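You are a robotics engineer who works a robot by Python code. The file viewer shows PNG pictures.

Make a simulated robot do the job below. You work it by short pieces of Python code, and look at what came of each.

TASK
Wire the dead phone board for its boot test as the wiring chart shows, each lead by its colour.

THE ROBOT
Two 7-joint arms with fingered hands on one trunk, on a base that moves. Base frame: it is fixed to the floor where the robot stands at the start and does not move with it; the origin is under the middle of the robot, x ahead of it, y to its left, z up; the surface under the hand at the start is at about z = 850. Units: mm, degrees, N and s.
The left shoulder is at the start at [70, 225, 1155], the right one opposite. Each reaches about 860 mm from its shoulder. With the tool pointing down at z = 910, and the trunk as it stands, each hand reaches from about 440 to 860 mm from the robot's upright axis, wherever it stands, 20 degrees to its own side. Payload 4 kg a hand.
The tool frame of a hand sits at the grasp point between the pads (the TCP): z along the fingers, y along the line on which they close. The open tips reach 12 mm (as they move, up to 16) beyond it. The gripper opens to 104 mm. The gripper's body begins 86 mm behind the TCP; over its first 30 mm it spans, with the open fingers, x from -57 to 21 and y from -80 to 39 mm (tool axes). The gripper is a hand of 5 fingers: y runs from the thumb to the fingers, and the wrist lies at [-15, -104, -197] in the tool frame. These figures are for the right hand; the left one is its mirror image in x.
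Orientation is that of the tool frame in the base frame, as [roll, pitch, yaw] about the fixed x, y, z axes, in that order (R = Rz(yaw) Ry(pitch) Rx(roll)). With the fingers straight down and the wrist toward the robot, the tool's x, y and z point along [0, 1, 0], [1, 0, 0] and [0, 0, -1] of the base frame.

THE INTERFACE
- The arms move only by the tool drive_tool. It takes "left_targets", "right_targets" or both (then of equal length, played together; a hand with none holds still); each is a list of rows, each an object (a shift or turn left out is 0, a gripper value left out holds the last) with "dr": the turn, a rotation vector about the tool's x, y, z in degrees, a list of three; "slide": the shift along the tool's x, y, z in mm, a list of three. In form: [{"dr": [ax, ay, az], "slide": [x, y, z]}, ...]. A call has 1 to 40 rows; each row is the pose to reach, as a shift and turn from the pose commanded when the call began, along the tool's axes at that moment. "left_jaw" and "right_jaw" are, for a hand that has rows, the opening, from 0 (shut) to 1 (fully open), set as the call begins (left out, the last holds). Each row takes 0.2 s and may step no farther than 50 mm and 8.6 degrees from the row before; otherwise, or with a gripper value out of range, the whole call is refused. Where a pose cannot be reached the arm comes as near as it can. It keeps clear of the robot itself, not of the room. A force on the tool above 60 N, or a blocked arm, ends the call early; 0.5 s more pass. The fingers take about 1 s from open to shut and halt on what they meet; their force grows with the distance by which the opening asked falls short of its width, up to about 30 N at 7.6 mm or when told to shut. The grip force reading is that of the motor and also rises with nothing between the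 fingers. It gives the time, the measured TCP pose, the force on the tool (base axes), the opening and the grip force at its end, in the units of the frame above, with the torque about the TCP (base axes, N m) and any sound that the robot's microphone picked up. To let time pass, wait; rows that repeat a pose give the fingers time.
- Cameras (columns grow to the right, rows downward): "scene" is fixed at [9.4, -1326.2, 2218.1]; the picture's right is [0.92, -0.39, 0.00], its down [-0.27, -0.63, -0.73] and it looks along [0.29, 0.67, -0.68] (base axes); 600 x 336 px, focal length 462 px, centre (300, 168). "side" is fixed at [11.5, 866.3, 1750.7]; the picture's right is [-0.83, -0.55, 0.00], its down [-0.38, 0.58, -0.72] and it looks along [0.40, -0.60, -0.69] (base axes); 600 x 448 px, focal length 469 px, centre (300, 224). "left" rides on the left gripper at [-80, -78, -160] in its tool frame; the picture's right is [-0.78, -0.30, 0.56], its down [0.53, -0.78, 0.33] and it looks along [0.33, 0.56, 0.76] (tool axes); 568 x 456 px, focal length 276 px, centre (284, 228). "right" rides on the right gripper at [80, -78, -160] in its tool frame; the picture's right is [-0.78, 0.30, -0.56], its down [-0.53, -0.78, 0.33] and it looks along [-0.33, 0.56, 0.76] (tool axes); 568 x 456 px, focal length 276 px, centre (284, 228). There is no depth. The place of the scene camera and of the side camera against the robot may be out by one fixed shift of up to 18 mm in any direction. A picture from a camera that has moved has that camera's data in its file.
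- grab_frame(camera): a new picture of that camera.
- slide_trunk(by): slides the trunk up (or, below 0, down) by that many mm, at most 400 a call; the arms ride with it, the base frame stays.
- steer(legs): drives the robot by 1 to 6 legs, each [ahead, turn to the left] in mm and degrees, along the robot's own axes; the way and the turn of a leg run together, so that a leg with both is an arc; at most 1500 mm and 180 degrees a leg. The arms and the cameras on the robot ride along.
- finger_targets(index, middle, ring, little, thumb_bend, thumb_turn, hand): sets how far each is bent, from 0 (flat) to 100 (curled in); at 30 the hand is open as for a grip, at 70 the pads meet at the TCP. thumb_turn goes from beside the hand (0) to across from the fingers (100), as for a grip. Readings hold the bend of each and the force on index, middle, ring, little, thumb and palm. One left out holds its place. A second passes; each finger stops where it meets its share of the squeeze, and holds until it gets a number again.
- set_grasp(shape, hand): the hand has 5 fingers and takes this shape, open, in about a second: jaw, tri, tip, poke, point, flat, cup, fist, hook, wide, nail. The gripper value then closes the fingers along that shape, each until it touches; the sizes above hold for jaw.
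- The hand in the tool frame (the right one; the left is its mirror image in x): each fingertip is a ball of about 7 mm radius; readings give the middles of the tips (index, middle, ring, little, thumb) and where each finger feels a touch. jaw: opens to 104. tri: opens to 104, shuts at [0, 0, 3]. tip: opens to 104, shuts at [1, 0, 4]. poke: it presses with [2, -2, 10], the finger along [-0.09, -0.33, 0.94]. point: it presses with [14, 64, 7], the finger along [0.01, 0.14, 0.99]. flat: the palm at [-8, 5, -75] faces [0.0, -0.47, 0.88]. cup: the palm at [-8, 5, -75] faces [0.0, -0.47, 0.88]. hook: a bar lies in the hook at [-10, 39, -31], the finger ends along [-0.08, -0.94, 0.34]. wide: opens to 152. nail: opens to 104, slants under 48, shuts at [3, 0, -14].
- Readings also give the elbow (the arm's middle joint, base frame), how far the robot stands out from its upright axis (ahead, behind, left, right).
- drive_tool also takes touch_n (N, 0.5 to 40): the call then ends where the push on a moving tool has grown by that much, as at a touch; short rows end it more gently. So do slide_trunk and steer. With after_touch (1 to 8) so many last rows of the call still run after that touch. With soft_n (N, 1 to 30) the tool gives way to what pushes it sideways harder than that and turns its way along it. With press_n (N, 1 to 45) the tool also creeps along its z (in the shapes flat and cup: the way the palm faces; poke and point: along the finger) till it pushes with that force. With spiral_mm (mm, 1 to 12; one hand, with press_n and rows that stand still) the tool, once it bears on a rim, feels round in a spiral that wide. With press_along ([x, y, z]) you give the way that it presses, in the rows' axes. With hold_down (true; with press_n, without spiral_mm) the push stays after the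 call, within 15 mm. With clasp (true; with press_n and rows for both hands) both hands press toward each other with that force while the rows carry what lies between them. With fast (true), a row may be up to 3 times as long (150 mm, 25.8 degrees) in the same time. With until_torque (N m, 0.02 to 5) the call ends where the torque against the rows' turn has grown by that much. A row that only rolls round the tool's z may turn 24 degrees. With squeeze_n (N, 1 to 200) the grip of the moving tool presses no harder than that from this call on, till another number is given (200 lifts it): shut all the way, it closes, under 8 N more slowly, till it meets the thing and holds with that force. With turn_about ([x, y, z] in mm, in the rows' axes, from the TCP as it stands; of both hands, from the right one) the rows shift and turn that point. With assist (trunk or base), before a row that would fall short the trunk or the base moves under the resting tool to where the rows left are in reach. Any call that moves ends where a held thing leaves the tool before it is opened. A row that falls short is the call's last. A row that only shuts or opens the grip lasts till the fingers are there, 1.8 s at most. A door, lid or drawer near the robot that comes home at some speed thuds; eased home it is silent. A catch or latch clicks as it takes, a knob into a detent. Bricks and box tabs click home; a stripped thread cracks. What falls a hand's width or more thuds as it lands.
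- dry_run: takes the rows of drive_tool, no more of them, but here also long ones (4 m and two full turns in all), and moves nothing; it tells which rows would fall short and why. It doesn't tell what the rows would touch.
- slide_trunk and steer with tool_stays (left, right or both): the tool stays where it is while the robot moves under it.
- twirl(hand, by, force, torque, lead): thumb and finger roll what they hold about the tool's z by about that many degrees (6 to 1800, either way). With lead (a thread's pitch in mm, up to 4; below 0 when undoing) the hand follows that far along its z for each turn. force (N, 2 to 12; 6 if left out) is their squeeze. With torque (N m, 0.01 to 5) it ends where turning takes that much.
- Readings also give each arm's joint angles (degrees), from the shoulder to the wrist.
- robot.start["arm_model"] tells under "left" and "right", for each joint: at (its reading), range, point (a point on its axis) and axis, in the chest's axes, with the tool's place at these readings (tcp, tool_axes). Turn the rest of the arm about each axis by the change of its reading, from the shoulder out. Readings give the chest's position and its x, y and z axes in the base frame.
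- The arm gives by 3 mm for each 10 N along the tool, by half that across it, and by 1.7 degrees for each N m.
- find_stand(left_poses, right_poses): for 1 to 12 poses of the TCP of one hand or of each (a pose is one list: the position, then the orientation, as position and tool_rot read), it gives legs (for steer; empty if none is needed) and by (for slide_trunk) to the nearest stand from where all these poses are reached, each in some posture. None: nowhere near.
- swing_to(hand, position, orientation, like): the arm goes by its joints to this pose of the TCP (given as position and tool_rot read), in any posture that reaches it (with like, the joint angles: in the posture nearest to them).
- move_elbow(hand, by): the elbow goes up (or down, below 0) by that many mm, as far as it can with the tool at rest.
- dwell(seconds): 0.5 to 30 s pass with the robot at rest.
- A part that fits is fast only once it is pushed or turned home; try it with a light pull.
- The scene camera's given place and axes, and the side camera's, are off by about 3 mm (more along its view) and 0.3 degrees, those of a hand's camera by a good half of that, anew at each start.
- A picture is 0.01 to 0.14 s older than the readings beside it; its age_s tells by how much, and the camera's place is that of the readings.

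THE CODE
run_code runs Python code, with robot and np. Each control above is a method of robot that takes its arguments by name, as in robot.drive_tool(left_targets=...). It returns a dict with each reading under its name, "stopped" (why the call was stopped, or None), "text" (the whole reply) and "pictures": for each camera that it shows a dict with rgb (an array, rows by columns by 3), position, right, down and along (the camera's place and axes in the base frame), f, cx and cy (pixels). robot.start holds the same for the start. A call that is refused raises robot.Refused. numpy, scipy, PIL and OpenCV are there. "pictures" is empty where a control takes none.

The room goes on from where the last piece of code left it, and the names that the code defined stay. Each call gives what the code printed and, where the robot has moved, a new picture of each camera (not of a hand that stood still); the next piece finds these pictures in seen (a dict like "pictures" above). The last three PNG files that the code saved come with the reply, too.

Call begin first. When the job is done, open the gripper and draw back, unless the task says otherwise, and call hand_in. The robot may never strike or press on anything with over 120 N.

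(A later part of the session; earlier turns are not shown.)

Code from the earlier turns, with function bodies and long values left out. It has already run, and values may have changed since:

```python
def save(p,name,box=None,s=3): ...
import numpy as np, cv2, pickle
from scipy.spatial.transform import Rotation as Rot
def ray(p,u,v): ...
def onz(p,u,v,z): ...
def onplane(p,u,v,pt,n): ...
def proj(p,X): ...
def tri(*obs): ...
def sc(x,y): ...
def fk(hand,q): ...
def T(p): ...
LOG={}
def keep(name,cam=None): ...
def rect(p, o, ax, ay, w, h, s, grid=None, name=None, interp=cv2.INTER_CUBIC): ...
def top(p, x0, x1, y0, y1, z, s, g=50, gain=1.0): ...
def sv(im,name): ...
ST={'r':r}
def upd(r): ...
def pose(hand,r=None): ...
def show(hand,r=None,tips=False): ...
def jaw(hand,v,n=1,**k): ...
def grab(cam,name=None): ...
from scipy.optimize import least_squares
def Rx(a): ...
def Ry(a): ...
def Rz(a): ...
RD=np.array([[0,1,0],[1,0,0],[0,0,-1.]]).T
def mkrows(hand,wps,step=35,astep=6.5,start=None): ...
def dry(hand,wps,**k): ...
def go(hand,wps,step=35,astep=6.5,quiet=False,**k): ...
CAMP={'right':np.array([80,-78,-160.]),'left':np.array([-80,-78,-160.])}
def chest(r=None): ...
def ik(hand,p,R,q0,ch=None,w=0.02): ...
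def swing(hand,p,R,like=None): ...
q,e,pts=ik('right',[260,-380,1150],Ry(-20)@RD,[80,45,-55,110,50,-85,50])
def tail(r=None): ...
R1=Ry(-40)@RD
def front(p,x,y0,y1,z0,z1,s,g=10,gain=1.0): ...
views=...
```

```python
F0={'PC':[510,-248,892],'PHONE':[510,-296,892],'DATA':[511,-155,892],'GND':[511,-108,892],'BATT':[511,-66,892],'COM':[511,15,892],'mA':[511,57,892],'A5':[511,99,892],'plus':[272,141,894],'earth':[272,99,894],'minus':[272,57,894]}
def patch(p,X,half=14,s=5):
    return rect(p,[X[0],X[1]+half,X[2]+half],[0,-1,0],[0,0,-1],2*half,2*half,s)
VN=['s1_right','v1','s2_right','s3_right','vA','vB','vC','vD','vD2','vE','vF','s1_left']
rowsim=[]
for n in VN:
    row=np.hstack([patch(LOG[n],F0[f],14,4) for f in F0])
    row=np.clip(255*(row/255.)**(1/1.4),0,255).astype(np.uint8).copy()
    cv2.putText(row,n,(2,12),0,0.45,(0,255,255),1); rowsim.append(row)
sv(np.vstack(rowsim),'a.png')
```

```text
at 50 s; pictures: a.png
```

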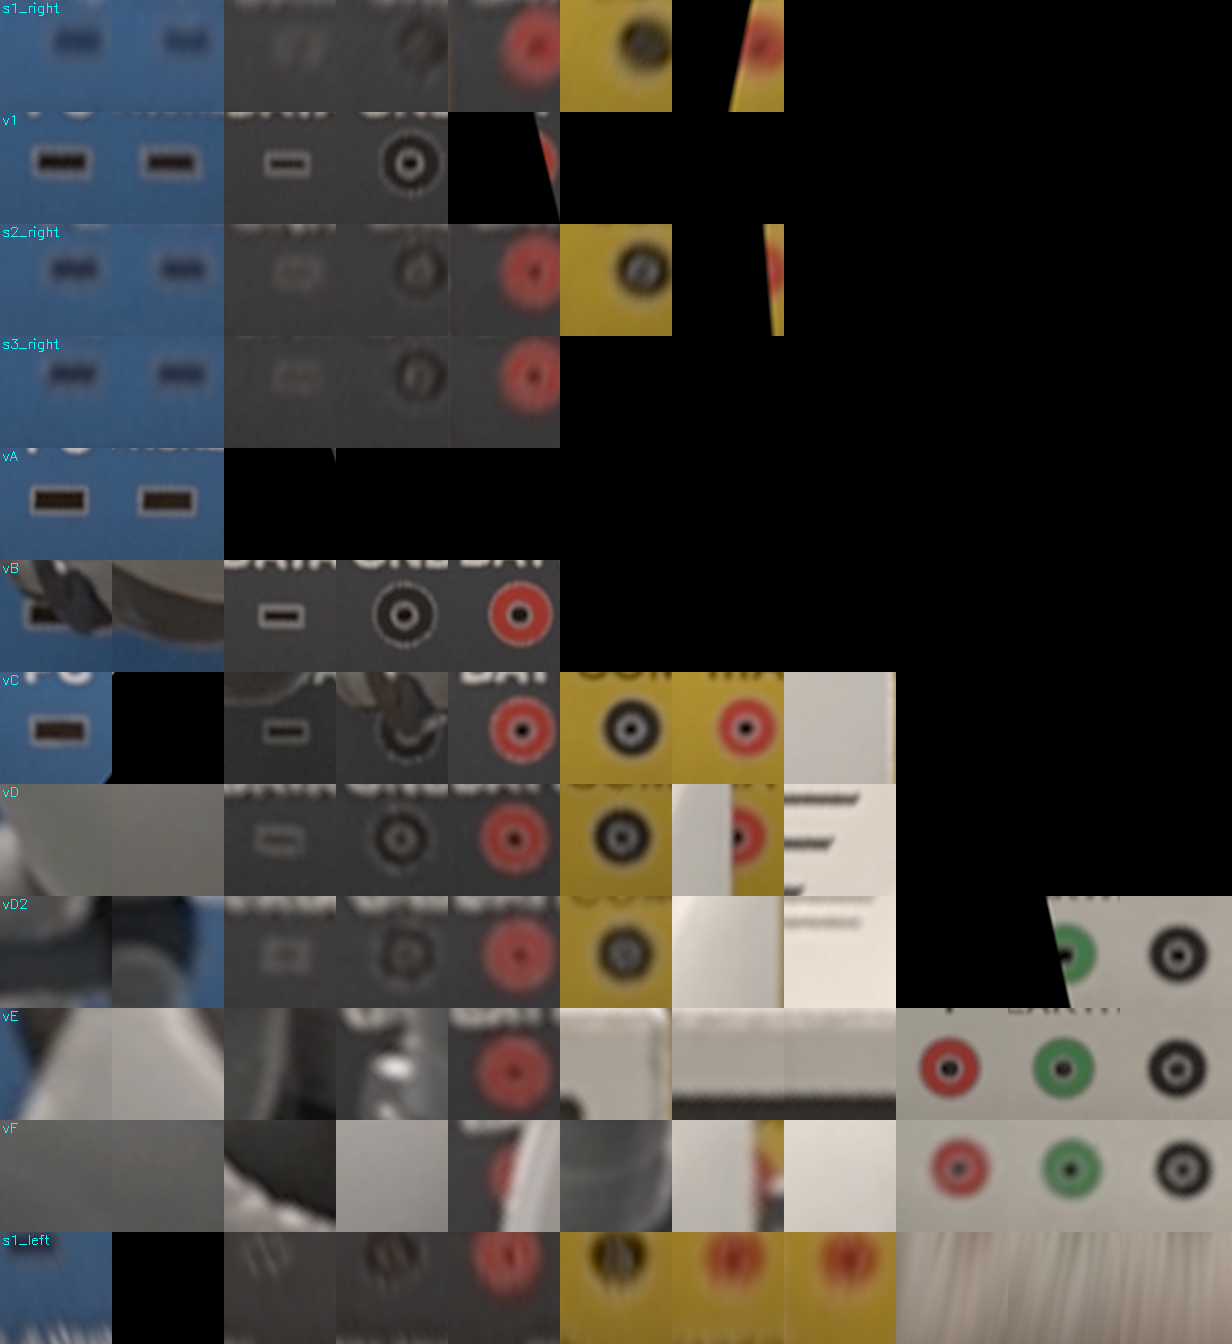

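```python
from scipy import ndimage, optimize
def symcenter(p,X,rad=9,search=9,s=4):
    half=rad+search+2
    im=patch(p,X,half,s).astype(np.float32)
    im=cv2.GaussianBlur(im,(0,0),1.0)
    n=int(rad*s); yy,xx=np.mgrid[-n:n+1,-n:n+1]; m=(xx**2+yy**2<=n*n)
    c0=int(half*s); best=(-1,0,0); N=int(search*s)
    def sc_(i,j):
        a=im[j-n:j+n+1,i-n:i+n+1]; A=a[m]; B=a[::-1,::-1][m]; mu=A.mean(0); A=A-mu;B=B-mu
        return (A*B).sum()/((A*A).sum()+1e-6+A.size*10)
    for j in range(c0-N,c0+N+1,2):
        for i in range(c0-N,c0+N+1,2):
            v=sc_(i,j)
            if v>best[0]: best=(v,i,j)
    _,i0,j0=best
    for j in range(j0-2,j0+3):
        for i in range(i0-2,i0+3):
            v=sc_(i,j)
            if v>best[0]: best=(v,i,j)
    v,i,j=best
    di=0.5*(sc_(i-1,j)-sc_(i+1,j))/(sc_(i-1,j)-2*v+sc_(i+1,j)); dj=0.5*(sc_(i,j-1)-sc_(i,j+1))/(sc_(i,j-1)-2*v+sc_(i,j+1))
    Xn=np.array([X[0],X[1]+half-(i+di)/s,X[2]+half-(j+dj)/s])
    return proj(p,Xn),v,Xn
VIS={'s1_right':['PC','PHONE','BATT','COM'],'v1':['PC','PHONE','DATA','GND'],'s2_right':['PC','PHONE','GND','BATT','COM'],'s3_right':['PC','PHONE','BATT'],'vA':['PC','PHONE'],'vB':['DATA','GND','BATT'],'vC':['PC','DATA','BATT','COM','mA'],'vD':['DATA','GND','BATT','COM'],'vD2':['GND','BATT','COM','minus'],'vE':['BATT','plus','earth','minus'],'vF':['plus','earth','minus']}
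OBS=[]
for n,fs in VIS.items():
    for f in fs:
        uv,v,Xn=symcenter(LOG[n],F0[f]); OBS.append((n,'right',f,uv)); print(n,f,uv,round(v,2),Xn)
def camR(p): return np.array([p['right'],p['down'],p['along']]).T
def corr(p,c,e=None):
    q=dict(p); C=camR(p)
    q['position']=p['position']+C@c[:3]; C=C@Rot.from_rotvec(np.radians(c[3:6])).as_matrix()
    if e is not None:
        q['position']=q['position']+e[:3]; C=Rot.from_rotvec(np.radians(e[3:6])).as_matrix()@C
    q['right'],q['down'],q['along']=C.T
    if len(c)>6: q['f']=p['f']*(1+c[6])
    return q
def BA(OBS,F0,sp=0.3,sa=0.08,verbose=True,sf=1e-4):
    fs=sorted({o[2] for o in OBS}); vs=sorted({o[0] for o in OBS}); cams=['right','left']
    def un(x):
        return {c:x[7*i:7*i+7] for i,c in enumerate(cams)},{f:x[14+3*i:17+3*i] for i,f in enumerate(fs)},{v:x[14+3*len(fs)+6*i:20+3*len(fs)+6*i] for i,v in enumerate(vs)}
    vc={o[0]:o[1] for o in OBS}
    def f(x):
        C,Fp,E=un(x); res=[]
        Q={v:corr(LOG[v],C[vc[v]],E[v]) for v in vs}
        for n,cam,ft,uv in OBS: res+=list((proj(Q[n],Fp[ft])-uv)/0.2)
        for c in cams: res+=list(C[c][:3]/2.0)+list(C[c][3:6]/0.25)+[C[c][6]/sf]
        for v in vs: res+=list(E[v][:3]/sp)+list(E[v][3:]/sa)
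        for ft in fs: res+=list((Fp[ft]-np.array(F0[ft]))/np.array([30,30,30]))
        return np.array(res)
    x0=np.r_[np.zeros(14),np.concatenate([F0[f] for f in fs]),np.zeros(6*len(vs))]
    s=least_squares(f,x0); C,Fp,E=un(s.x)
    cov=np.linalg.inv(s.jac.T@s.jac); sd=un(np.sqrt(np.diag(cov)))
    if verbose:
        print('chi2',round(2*s.cost,1),'nobs',2*len(OBS),'px rms',round(0.2*np.sqrt(np.mean(s.fun[:2*len(OBS)]**2)),3))
        for c in cams: print(c,np.round(C[c],3).tolist(),np.round(sd[0][c],2).tolist())
        for ft in fs: print(ft,Fp[ft],sd[1][ft])
        for v in vs: print(v,np.round(E[v],2).tolist())
    return C,Fp,E
C,Fp,E=BA(OBS,F0)
```

```text
s1_right PC [178.  134.2] 0.89 [ 510.  -253.3  895.7]
s1_right PHONE [199.6 149.7] 0.85 [ 510.  -300.7  895.5]
s1_right BATT [83.6 66.3] 0.84 [511.  -74.4 895. ]
s1_right COM [31.9 29.3] 0.97 [511.    7.4 894.8]
v1 PC [186.5 262.5] 0.95 [ 510.  -249.4  893.6]
v1 PHONE [225.2 283.9] 0.94 [ 510.  -296.6  893.4]
v1 DATA [ 97. 213.] 0.88 [ 511.  -156.7  893.1]
v1 GND [ 46.2 184.8] 0.88 [ 511.  -112.4  893.3]
s2_right PC [183.4 206.1] 0.91 [ 510.  -252.5  894.7]
s2_right PHONE [205.9 220.1] 0.88 [ 510.  -299.7  894.6]
s2_right GND [109.2 159.4] 0.62 [ 511.  -114.8  894.4]
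s2_right BATT [ 84.  143.7] 0.83 [511.  -73.7 894.4]
s2_right COM [ 28.9 109.2] 0.96 [511.    8.1 894.5]
s3_right PC [144.1 205.4] 0.89 [ 510.  -252.1  896.5]
s3_right PHONE [169.1 220.4] 0.9 [ 510.  -299.4  896.5]
s3_right BATT [ 32.7 138.4] 0.85 [511.  -73.5 896.4]
vA PC [117.8 247. ] 0.97 [ 510.  -248.7  893. ]
vA PHONE [176.9 277.9] 0.96 [ 510.  -295.7  892.9]
vB DATA [162.5 275.2] 0.93 [ 511.  -155.2  892.1]
vB GND [105.7 245.3] 0.89 [ 511.  -111.   892.4]
vB BATT [ 44.5 213.3] 0.92 [511.  -69.9 892.6]
vC PC [381.6 438.3] 0.93 [ 510.  -248.8  891.4]
vC DATA [300.2 364.9] 0.74 [ 511.  -156.4  891.2]
vC BATT [229.4 300.8] 0.91 [511.  -70.5 891.6]
vC COM [165.3 243.1] 0.96 [511.   11.2 891.9]
vC mA [134.1 214.9] 0.92 [511.   52.5 892. ]
vD DATA [249.3 282.6] 0.76 [ 511.  -154.7  892.1]
vD GND [220.5 266.1] 0.81 [ 511.  -110.1  892.3]
vD BATT [191.3 249.3] 0.85 [511.  -68.5 892.5]
vD COM [126.  211.8] 0.97 [511.   13.5 892.8]
vD2 GND [238.2 204.6] 0.55 [ 511.  -111.6  891.8]
vD2 BATT [219.  191.6] 0.82 [511.  -69.8 891.6]
vD2 COM [177.9 163.5] 0.97 [511.   12.7 891.6]
vD2 minus [ 53.8 210.7] 0.98 [272.   56.5 893.4]
vE BATT [269.4 212. ] 0.77 [511.  -68.5 890.2]
vE plus [ 58.5 180.8] 0.98 [272.  141.7 893.1]
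vE earth [114.2 212.3] 0.98 [272.   99.2 893. ]
vE minus [163. 240.] 0.98 [272.   56.8 892.9]
vF plus [157.4 171.4] 0.97 [272.  139.1 896. ]
vF earth [178.7 195.7] 0.97 [272.   97.2 895.7]
vF minus [201.6 221.5] 0.98 [272.   55.2 895.6]
chi2 26.8 nobs 82 px rms 0.043
right [-0.324, -1.288, 1.691, 0.2, -0.293, -0.109, -0.0] [1.34, 1.15, 0.87, 0.08, 0.07, 0.09, 0.0]
left [0.0, -0.0, -0.0, -0.0, 0.0, 0.0, -0.0] [2.0, 2.0, 2.0, 0.25, 0.25, 0.25, 0.0]
BATT [516.2 -66.8 890.2] [1.  1.1 1.4]
COM [516.   16.2 890.1] [1.2 1.2 1.3]
DATA [ 515.9 -153.7  890.3] [1.1 1.1 1.4]
GND [ 515.7 -108.7  890.5] [1.1 1.1 1.4]
PC [ 516.3 -247.7  890.1] [1.  1.1 1.5]
PHONE [ 516.2 -295.6  890.3] [1.1 1.1 1.6]
earth [272.  100.1 894.9] [1.2 1.1 1.5]
mA [511.9  56.  892.5] [22.8 14.  13.7]
minus [272.2  58.  894.8] [1.  1.1 1.5]
plus [271.9 142.2 894.9] [1.3 1.2 1.5]
s1_right [0.09, 0.07, 0.07, 0.04, -0.08, 0.03]
s2_right [-0.06, 0.14, 0.03, 0.07, 0.01, 0.08]
s3_right [-0.04, 0.05, -0.12, 0.0, 0.07, 0.02]
v1 [0.02, 0.07, -0.09, 0.02, 0.02, 0.01]
vA [-0.01, -0.43, -0.07, -0.07, 0.02, -0.1]
vB [-0.04, 0.11, -0.02, 0.01, 0.01, 0.03]
vC [0.08, 0.3, 0.11, 0.03, -0.05, 0.09]
vD [-0.04, -0.06, 0.06, -0.03, -0.01, -0.02]
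vD2 [-0.02, 0.04, 0.08, 0.02, -0.02, -0.05]
vE [0.1, -0.2, 0.18, -0.03, -0.07, -0.08]
vF [-0.1, -0.08, -0.23, -0.07, 0.09, 0.0]
at 50 s; pictures: none, as the robot has not moved
```

```python
CAL=dict(C)
def cc(p,cam): return corr(p,CAL[cam])
upd(robot.set_grasp(shape='tri',hand='left')); jaw('left',0.11)
wp=[([180,-200,1080],Ry(-45)@RD),([290,-220,1130],Ry(-50)@RD)]
print(dry('right',wp)['text'].split('\n')[0])
wl=[([380,30,1130],Rz(30)@RD)]
print(dry('left',wl)['text'].split('\n')[0])
go('right',wp); go('left',wl); show('left',tips=True)
def toolview(p,hand,plane='xz',off=0,s=4,box=(-90,90,-150,30),g=10,pr=None):
    P_,R_=pr or pose(hand)
    a={'x':0,'y':1,'z':2}; i,j=a[plane[0]],a[plane[1]]; k=3-i-j
    o=P_+R_[:,i]*box[0]+R_[:,j]*box[2]+R_[:,k]*off
    im=rect(p,o,R_[:,i],R_[:,j],box[1]-box[0],box[3]-box[2],s)
    im=np.clip(255*(im/255.)**(1/1.3),0,255).astype(np.uint8); ov=im.copy()
    for u in np.arange(np.ceil(box[0]/g)*g,box[1],g): c=int(round((u-box[0])*s)); cv2.line(ov,(c,0),(c,im.shape[0]),(255,0,0) if u==0 else (0,255,255),1)
    for v in np.arange(np.ceil(box[2]/g)*g,box[3],g): c=int(round((v-box[2])*s)); cv2.line(ov,(0,c),(im.shape[1],c),(255,0,0) if v==0 else (0,255,255),1)
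    im=cv2.addWeighted(ov,0.25,im,0.75,0)
    for u in np.arange(np.ceil(box[0]/g)*g,box[1],g): cv2.putText(im,'%g'%u,(int((u-box[0])*s)+1,10),0,0.33,(255,0,0),1)
    for v in np.arange(np.ceil(box[2]/g)*g,box[3],g): cv2.putText(im,'%g'%v,(1,int((v-box[2])*s)-1),0,0.33,(255,0,0),1)
    return im
p=cc(grab('right','h1'),'right'); PL,RL=pose('left'); print('cam in left tool',RL.T@(p['position']-PL))
sv(toolview(p,'left','xz',10),'a.png')
```

```text
right hand would fall short: row 4, 5, 6, 7 (row 4: joint 4 at its end (1 is at the shoulder); short by 12.0 mm and 2.0 degrees; another posture of the arm reaches the last pose; with assist the robot looks for a place from which the rows are in reach)
every row is in reach
right t 54.2 pos [ 191.3 -145.6 1026.9] x [-0.235, 0.972, -0.009] z [0.644, 0.149, -0.75] F [1.2 0.5 0.3] gap 27.1 grip 0.1 stop None
   q [59.1, 39.8, -76.2, 143.7, -7.1, -88.1, 74.4] elbow [  19.4 -510.1 1033.4]
   err [ -98.7   74.4 -103.1] [-1.5  8.5 13.5]
left t 55.7 pos [ 379.4   28.9 1128.4] x [-0.502, 0.865, 0.0] z [-0.002, -0.001, -1.0] F [-0.1  0.1 -1. ] gap 12.0 grip 0.0 stop None
   q [93.6, 16.1, -65.0, 72.2, 46.2, -108.1, 70.9] elbow [ 106.8  210.2 1191.7]
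   err [-0.6 -1.1 -1.6] [-0.1  0.1  0.1]
left t 55.7 pos [ 379.4   28.9 1128.4] x [-0.502, 0.865, 0.0] z [-0.002, -0.001, -1.0] F [-0.1  0.1 -1. ] gap 12.0 grip 0.0 stop None
   q [93.6, 16.1, -65.0, 72.2, 46.2, -108.1, 70.9] elbow [ 106.8  210.2 1191.7]
   tips [[-9.4, 13.2, 4.4], [9.0, 12.5, 2.8], [24.3, -6.6, -55.4], [36.0, -8.5, -61.6], [-0.5, -12.8, 2.6]] bend [65.0, 66.0, 95.0, 96.0, 66.0, 100.0] ff [0.0, 0.0, 0.0, 0.0, 0.0, 0.0]
cam in left tool [  68.5 -383.5   32.2]
at 56 s; pictures: scene, right, left, side, a.png
```

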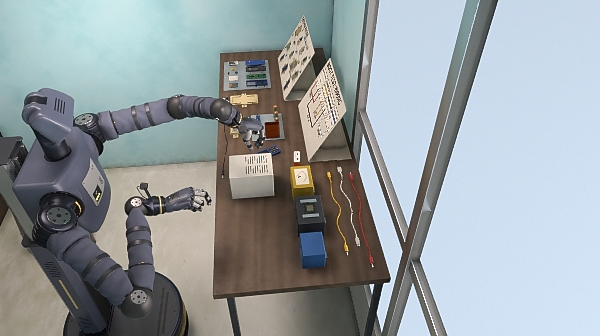

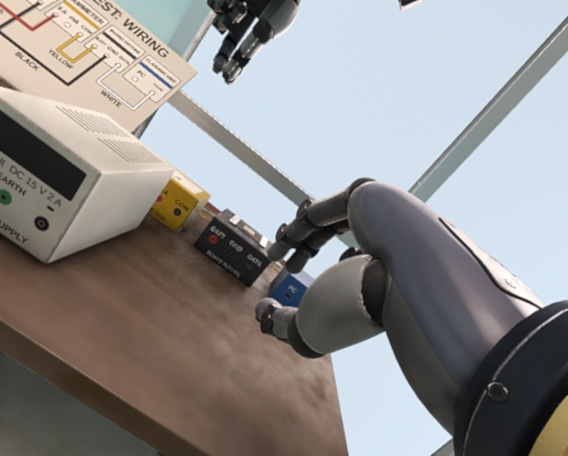

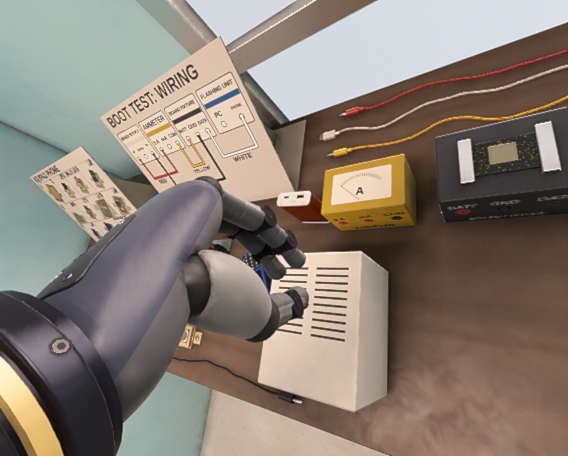

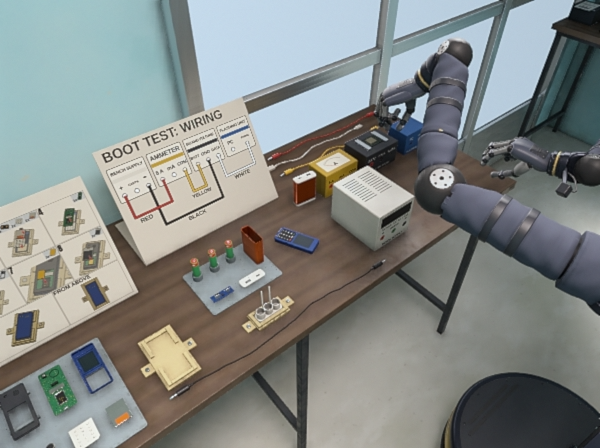

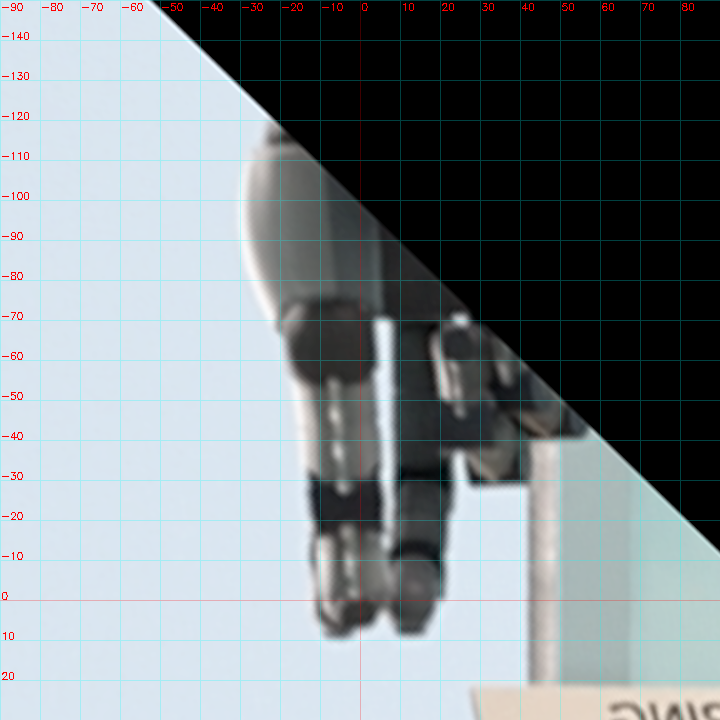

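```python
keep('s4')
class Short(Exception): pass
def mv(hand,wps,**k):
    d=dry(hand,wps,step=k.get('step',35),astep=k.get('astep',6.5))
    if not d['text'].startswith('every row'):
        raise Short(d['text'].split('\n')[0])
    r=go(hand,wps,**k)
    if 'short' in r['text']: tail()
    return r
mv('left',[([440,30,1130],Rz(40)@RD)])
mv('right',[([320,-240,1080],Ry(-48)@RD),([370,-250,1190],Ry(-62)@RD)])
p=cc(grab('right','h2'),'right'); PL,RL=pose('left'); print('cam in left tool',RL.T@(p['position']-PL))
sv(toolview(p,'left','xz',10),'a.png')
```

```text
left t 56.5 pos [ 439.5   30.9 1132.2] x [-0.64, 0.768, 0.0] z [0.003, 0.002, -1.0] F [-0.4 -0.4 -0.1] gap 12.0 grip 0.0 stop None
   q [97.8, 4.4, -67.0, 44.5, 41.0, -101.1, 68.1] elbow [ 110.2  139.1 1215.3]
   err [-0.5  0.9  2.2] [ 0.1 -0.2 -0.2]
right t 58.8 pos [ 370.9 -248.  1192.6] x [-0.002, 1.0, -0.007] z [0.881, -0.002, -0.473] F [0.  0.3 0. ] gap 27.1 grip 0.0 stop None
   q [72.3, 44.7, -63.3, 117.7, -7.2, -67.4, 73.6] elbow [  25.9 -530.1 1100.6]
   err [0.9 2.  2.6] [-0.4  0.2  0.1]
cam in left tool [   5.2 -315.1  -71.1]
at 59 s; pictures: scene, right, left, side, a.png
```

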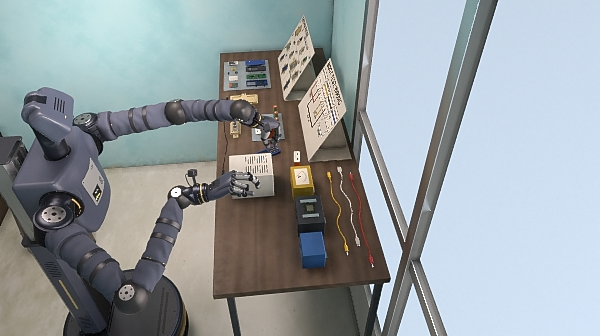

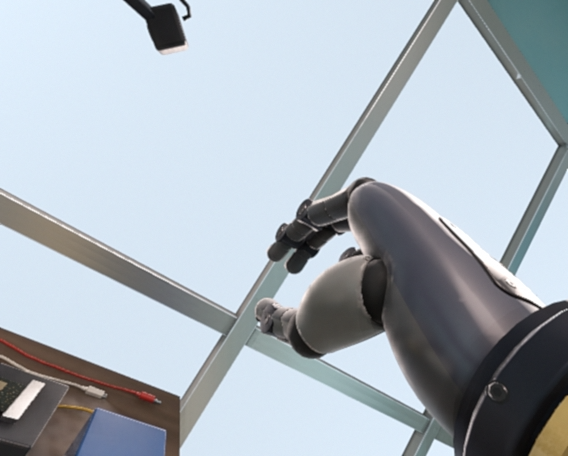

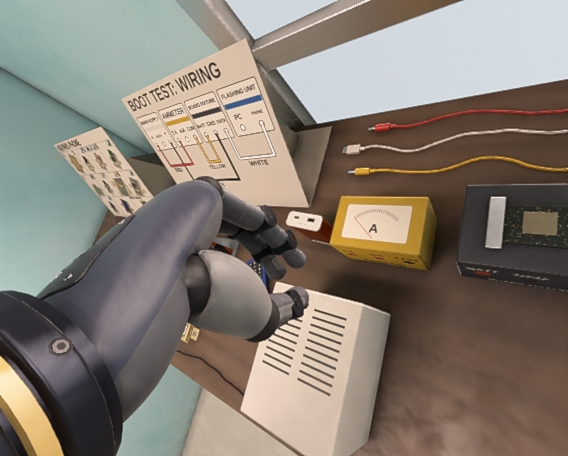

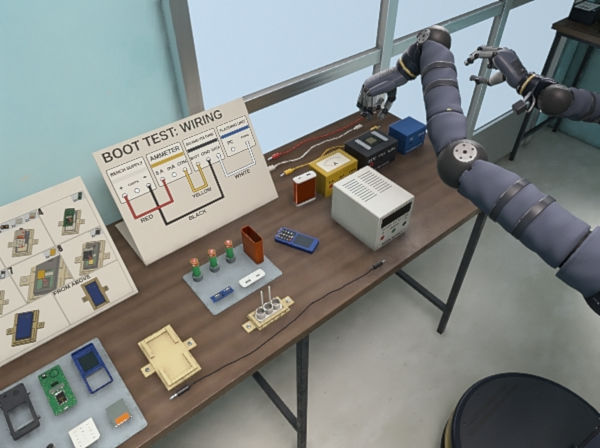

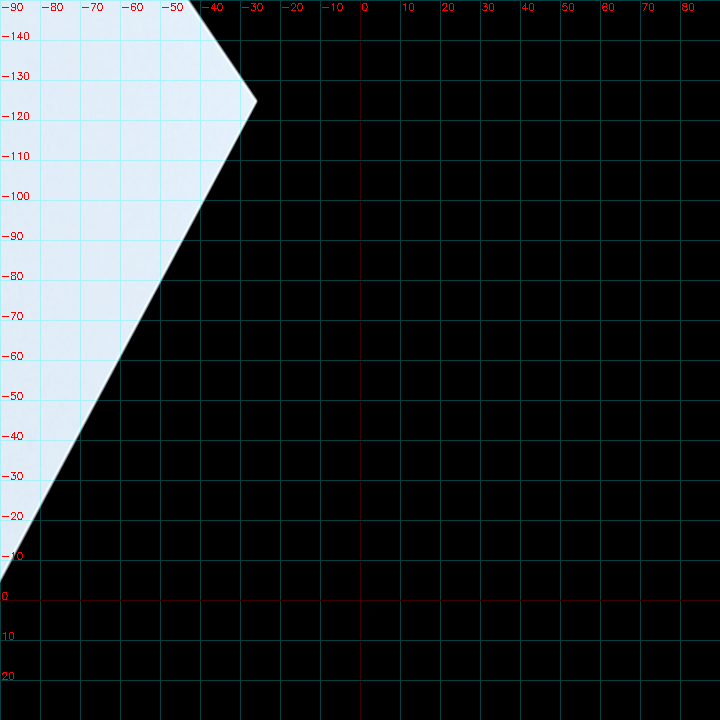

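```python
keep('s5')
R_=Rz(30)@Ry(-52)@RD
cp=np.array([185,-180,1190]); tp=cp-R_@CAMP['right']; print(tp)
mv('right',[(tp,R_)])
p=cc(grab('right','h2'),'right'); PL,RL=pose('left'); print('cam in left tool',RL.T@(p['position']-PL))
a=toolview(p,'left','xz',10)
mv('left',[([380,60,1130],Rz(0)@RD),([380,60,1130],Rz(-40)@RD)])
p=cc(grab('right','h3'),'right'); PL,RL=pose('left'); print('cam in left tool',RL.T@(p['position']-PL))
b=toolview(p,'left','yz',0,box=(-110,70,-150,30))
sv(np.hstack([a,b]),'a.png')
```

```text
[ 375.8 -162.2 1153. ]
right t 60.2 pos [ 376.9 -162.7 1153.8] x [-0.503, 0.864, 0.003] z [0.678, 0.397, -0.618] F [-0.2  0.   0.2] gap 27.1 grip 0.0 stop None
   q [78.5, 46.1, -70.4, 107.9, 19.4, -32.8, 63.4] elbow [  26.6 -536.1 1120.2]
   err [ 1.1 -0.4  0.8] [0.1 0.3 0.2]
cam in left tool [  -0.5 -329.   -60.9]
left t 63.5 pos [ 379.3   59.8 1129.1] x [0.643, 0.766, -0.002] z [-0.001, -0.001, -1.0] F [-0.3  0.   0. ] gap 12.0 grip 0.1 stop None
   q [87.4, 28.5, -53.1, 70.3, 76.3, -85.4, -3.1] elbow [  86.9  280.9 1165.7]
   err [-0.7 -0.2 -0.9] [-0.1  0.1  0. ]
cam in left tool [-306.5    7.2  -62.6]
at 63 s; pictures: scene, right, left, side, a.png
```

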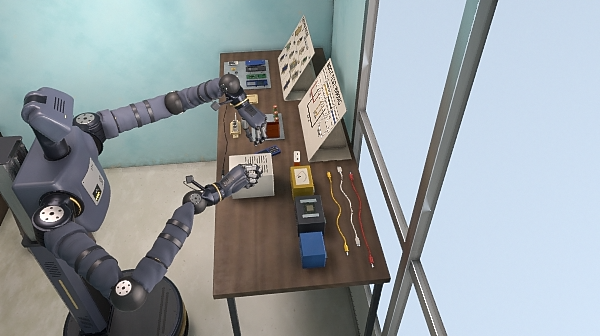

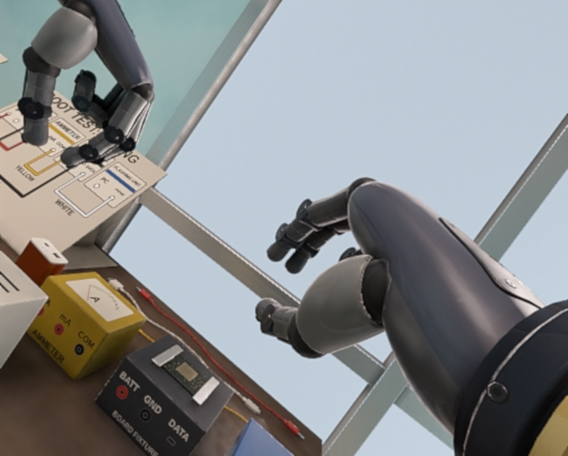

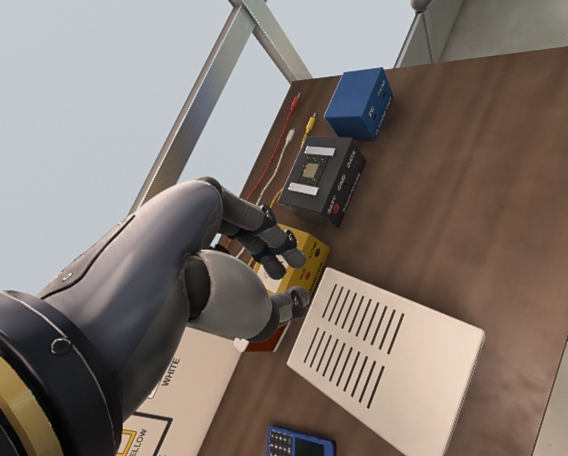

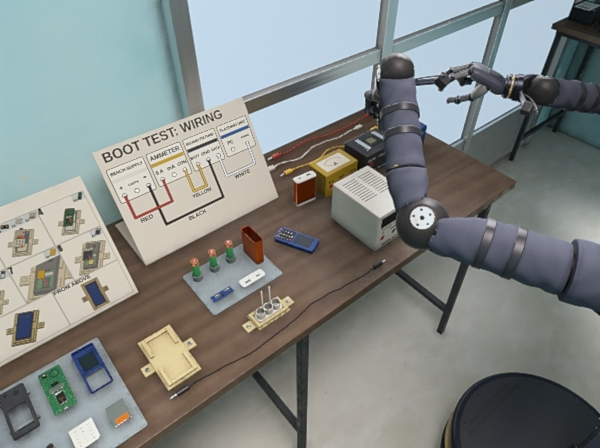

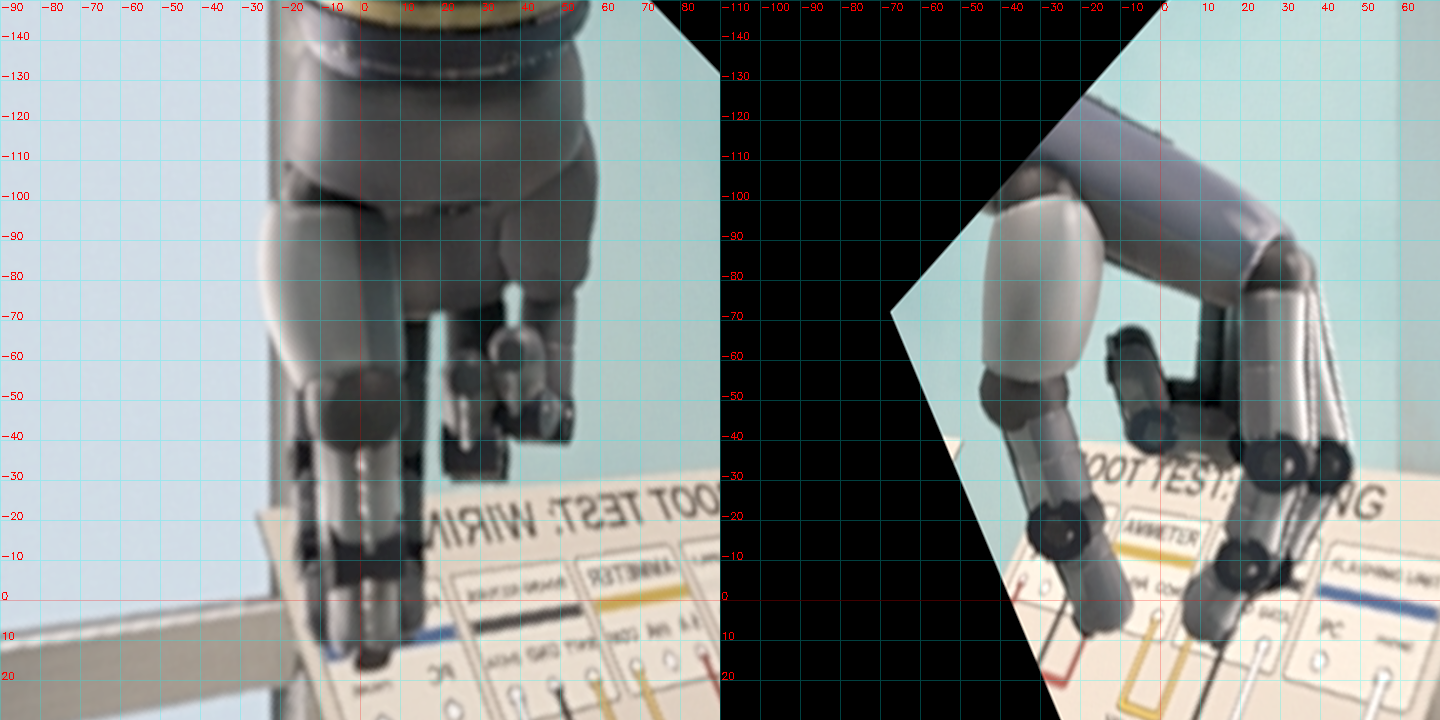

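```python
keep('s6')
mv('right',[([330,-400,1150],Ry(-30)@RD)])
views=[('lA',[470,100,1040],Rz(0)@Ry(-20)@RD),('lB',[520,60,1010],Rz(0)@Ry(-30)@RD),('lC',[440,0,1030],Rz(-25)@Ry(-25)@RD)]
for n,p_,R_ in views:
    try: mv('left',[(p_,R_)])
    except Short as e: print(n,e); continue
    grab('left',n)
sv(np.hstack([LOG[n]['rgb'] for n in ['lA','lB','lC'] if n in LOG]),'a.png')
```

```text
right t 65.3 pos [ 327.5 -399.5 1150.6] x [-0.002, 1.0, 0.002] z [0.506, 0.002, -0.863] F [-0.6  0.  -0.6] gap 27.1 grip 0.0 stop None
   q [92.2, 69.4, -72.9, 114.5, 48.6, -60.1, 52.9] elbow [ -79.2 -613.2 1176. ]
   err [-2.5  0.5  0.6] [ 0.1 -0.4  0.1]
left t 67.0 pos [ 470.8   99.2 1040.3] x [-0.002, 1.0, -0.007] z [0.344, -0.006, -0.939] F [0.2 0.3 0.5] gap 12.0 grip 0.0 stop None
   q [74.1, 31.6, -58.9, 79.4, 34.2, -64.9, 43.6] elbow [  69.4  293.8 1095. ]
   err [ 0.8 -0.8  0.3] [-0.4 -0.1  0.1]
left t 67.9 pos [ 519.3   61.6 1010.2] x [-0.002, 1.0, 0.007] z [0.5, 0.007, -0.866] F [ 0.3 -0.3 -0.3] gap 12.0 grip 0.1 stop None
   q [70.8, 23.7, -61.9, 69.7, 18.2, -52.0, 51.7] elbow [  82.8  255.6 1072.2]
   err [-0.7  1.6  0.2] [0.4 0.  0.1]
left t 69.2 pos [ 439.5   -1.1 1030.2] x [0.426, 0.905, 0.003] z [0.385, -0.178, -0.906] F [ 0.2 -0.8  0.6] gap 12.0 grip 0.1 stop None
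   q [72.6, 32.0, -63.6, 85.0, 46.4, -48.1, 29.5] elbow [  64.7  297.2 1092.3]
   err [-0.5 -1.1  0.2] [ 0.1 -0.2 -0.2]
at 69 s; pictures: scene, right, left, side, a.png
```

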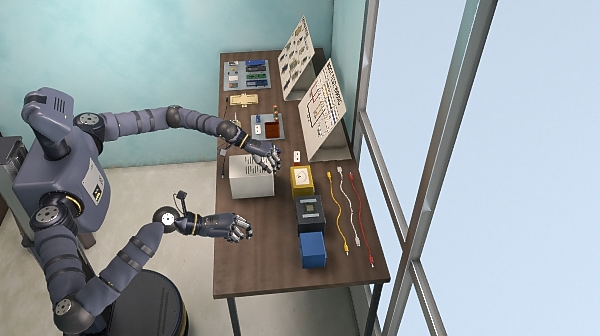

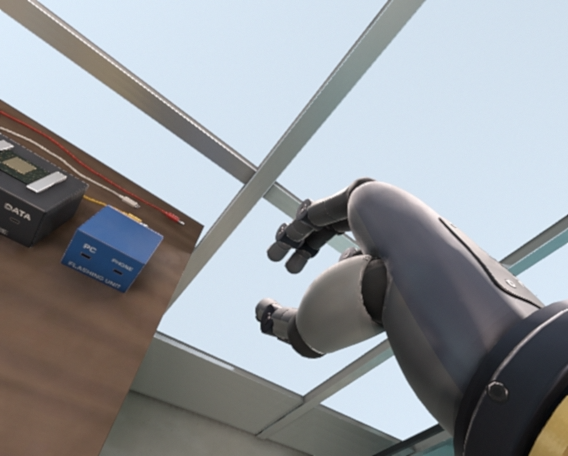

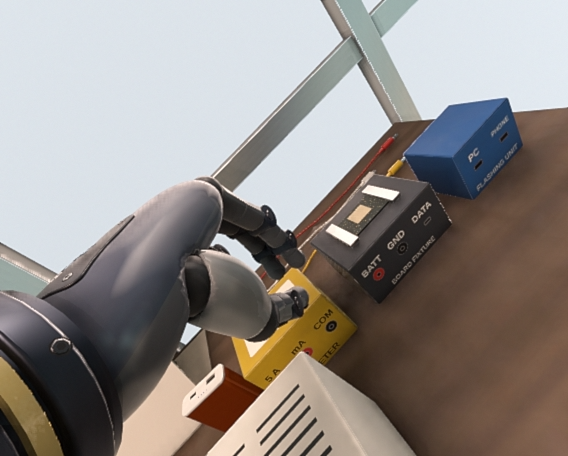

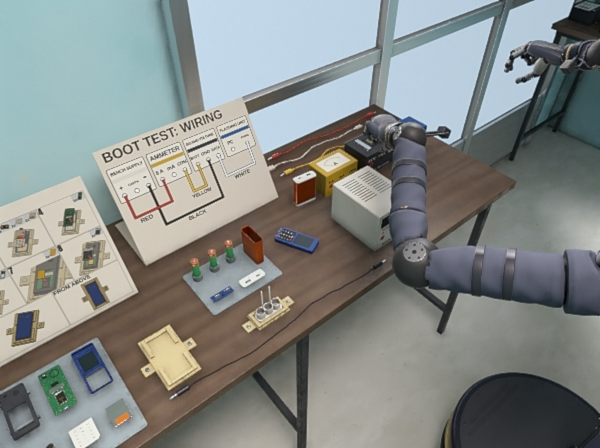

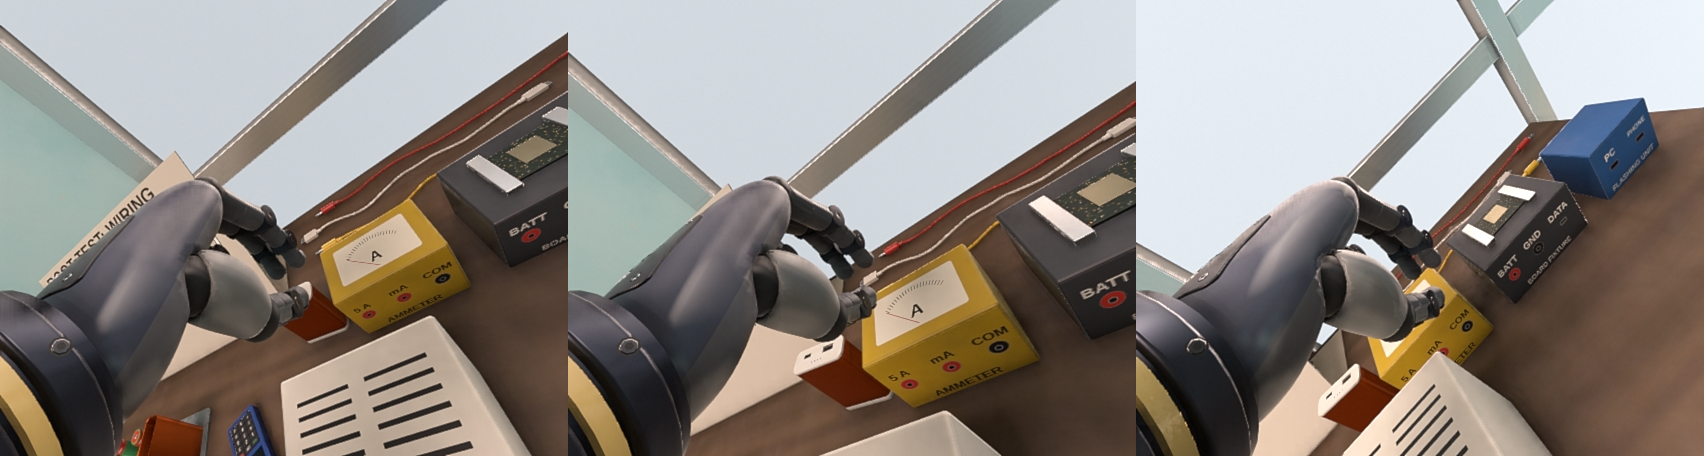

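```python
keep('s7')
views=[('lD',[440,-60,1030],Rz(-65)@Ry(-10)@RD),('lE',[440,-130,1000],Rz(-90)@RD)]
for n,p_,R_ in views:
    try: mv('left',[(p_,R_)])
    except Short as e: print(n,e); continue
    grab('left',n)
for f in Fp:
    if f!='mA': F0[f]=Fp[f].copy()
F0['mA']=np.array([516,58.2,890.2]);F0['A5']=np.array([516,100.2,890.2])
def sheet(VN,cam):
    rowsim=[]
    for n in VN:
        c=cam if isinstance(cam,str) else cam[n]
        row=np.hstack([patch(cc(LOG[n],c),F0[f],14,4) for f in F0])
        row=np.clip(255*(row/255.)**(1/1.4),0,255).astype(np.uint8).copy()
        cv2.putText(row,n,(2,12),0,0.45,(0,255,255),1); rowsim.append(row)
    return np.vstack(rowsim)
print(list(F0))
sv(np.vstack([sheet(['s1_left','s4_left','s6_left','lA','lB','lC','lD','lE'],'left'),sheet(['s4_right','s6_right','s7_right'],'right')]),'a.png')
```

```text
left t 71.1 pos [ 440.6  -58.4 1030.5] x [0.907, 0.421, -0.005] z [0.068, -0.16, -0.985] F [-0.   0.7 -0.2] gap 12.0 grip 0.0 stop None
   q [83.9, 10.7, -59.7, 39.7, 94.5, -67.8, -43.3] elbow [ 112.2  181.3 1143.3]
   err [0.6 1.6 0.5] [-0.1  0.3 -0.1]
lE left hand would fall short: row 3, 4, 5 (row 3: the arm is stretched; short by 16.0 mm and 5.0 degrees; no clear posture reaches the last pose from here; it does with the base 100.0 mm ahead and 0.0 to the left; it does with the tool turned by [-9.0, -29.0, 0.0] degrees about the base axes; with assist the robot looks for a place from which the rows are in reach)
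['PC', 'PHONE', 'DATA', 'GND', 'BATT', 'COM', 'mA', 'A5', 'plus', 'earth', 'minus']
Traceback (most recent call last):
  File "code20", line 20, in <module>
    sv(np.vstack([sheet(['s1_left','s4_left','s6_left','lA','lB','lC','lD','lE'],'left'),sheet(['s4_right','s6_right','s7_right'],'right')]),'a.png')
                  ~~~~~^^^^^^^^^^^^^^^^^^^^^^^^^^^^^^^^^^^^^^^^^^^^^^^^^^^^^^^^^^^^^^^^^
  File "code20", line 15, in sheet
    row=np.hstack([patch(cc(LOG[n],c),F0[f],14,4) for f in F0])
                            ~~~^^^
KeyError: 'lE'
at 71 s; pictures: scene, left, side
```

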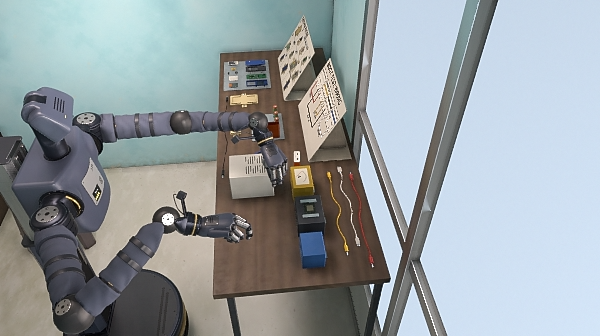

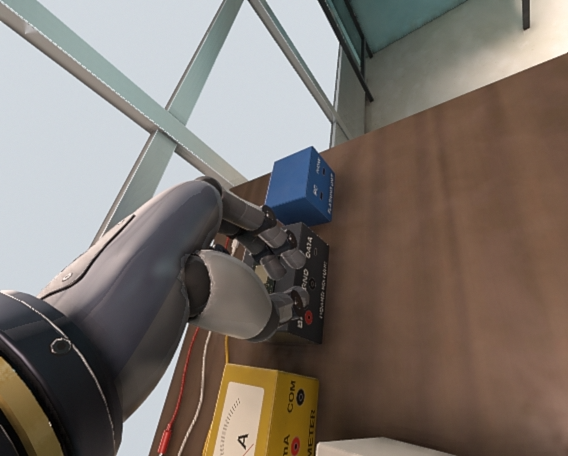

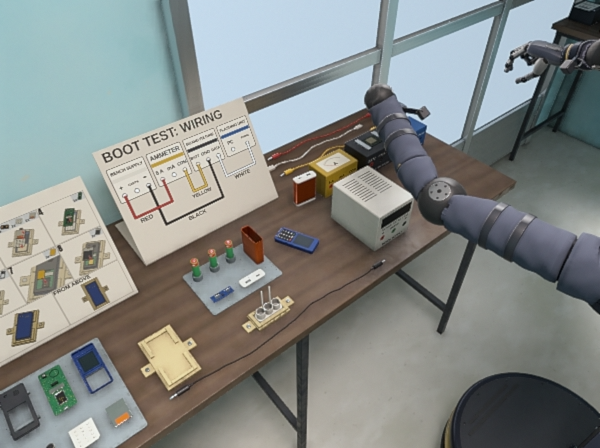

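```python
sv(np.vstack([sheet(['s1_left','s4_left','s6_left','lA','lB','lC','lD'],'left'),sheet(['s4_right','s6_right','s7_right'],'right')]),'a.png')
```

```text
at 71 s; pictures: a.png
```

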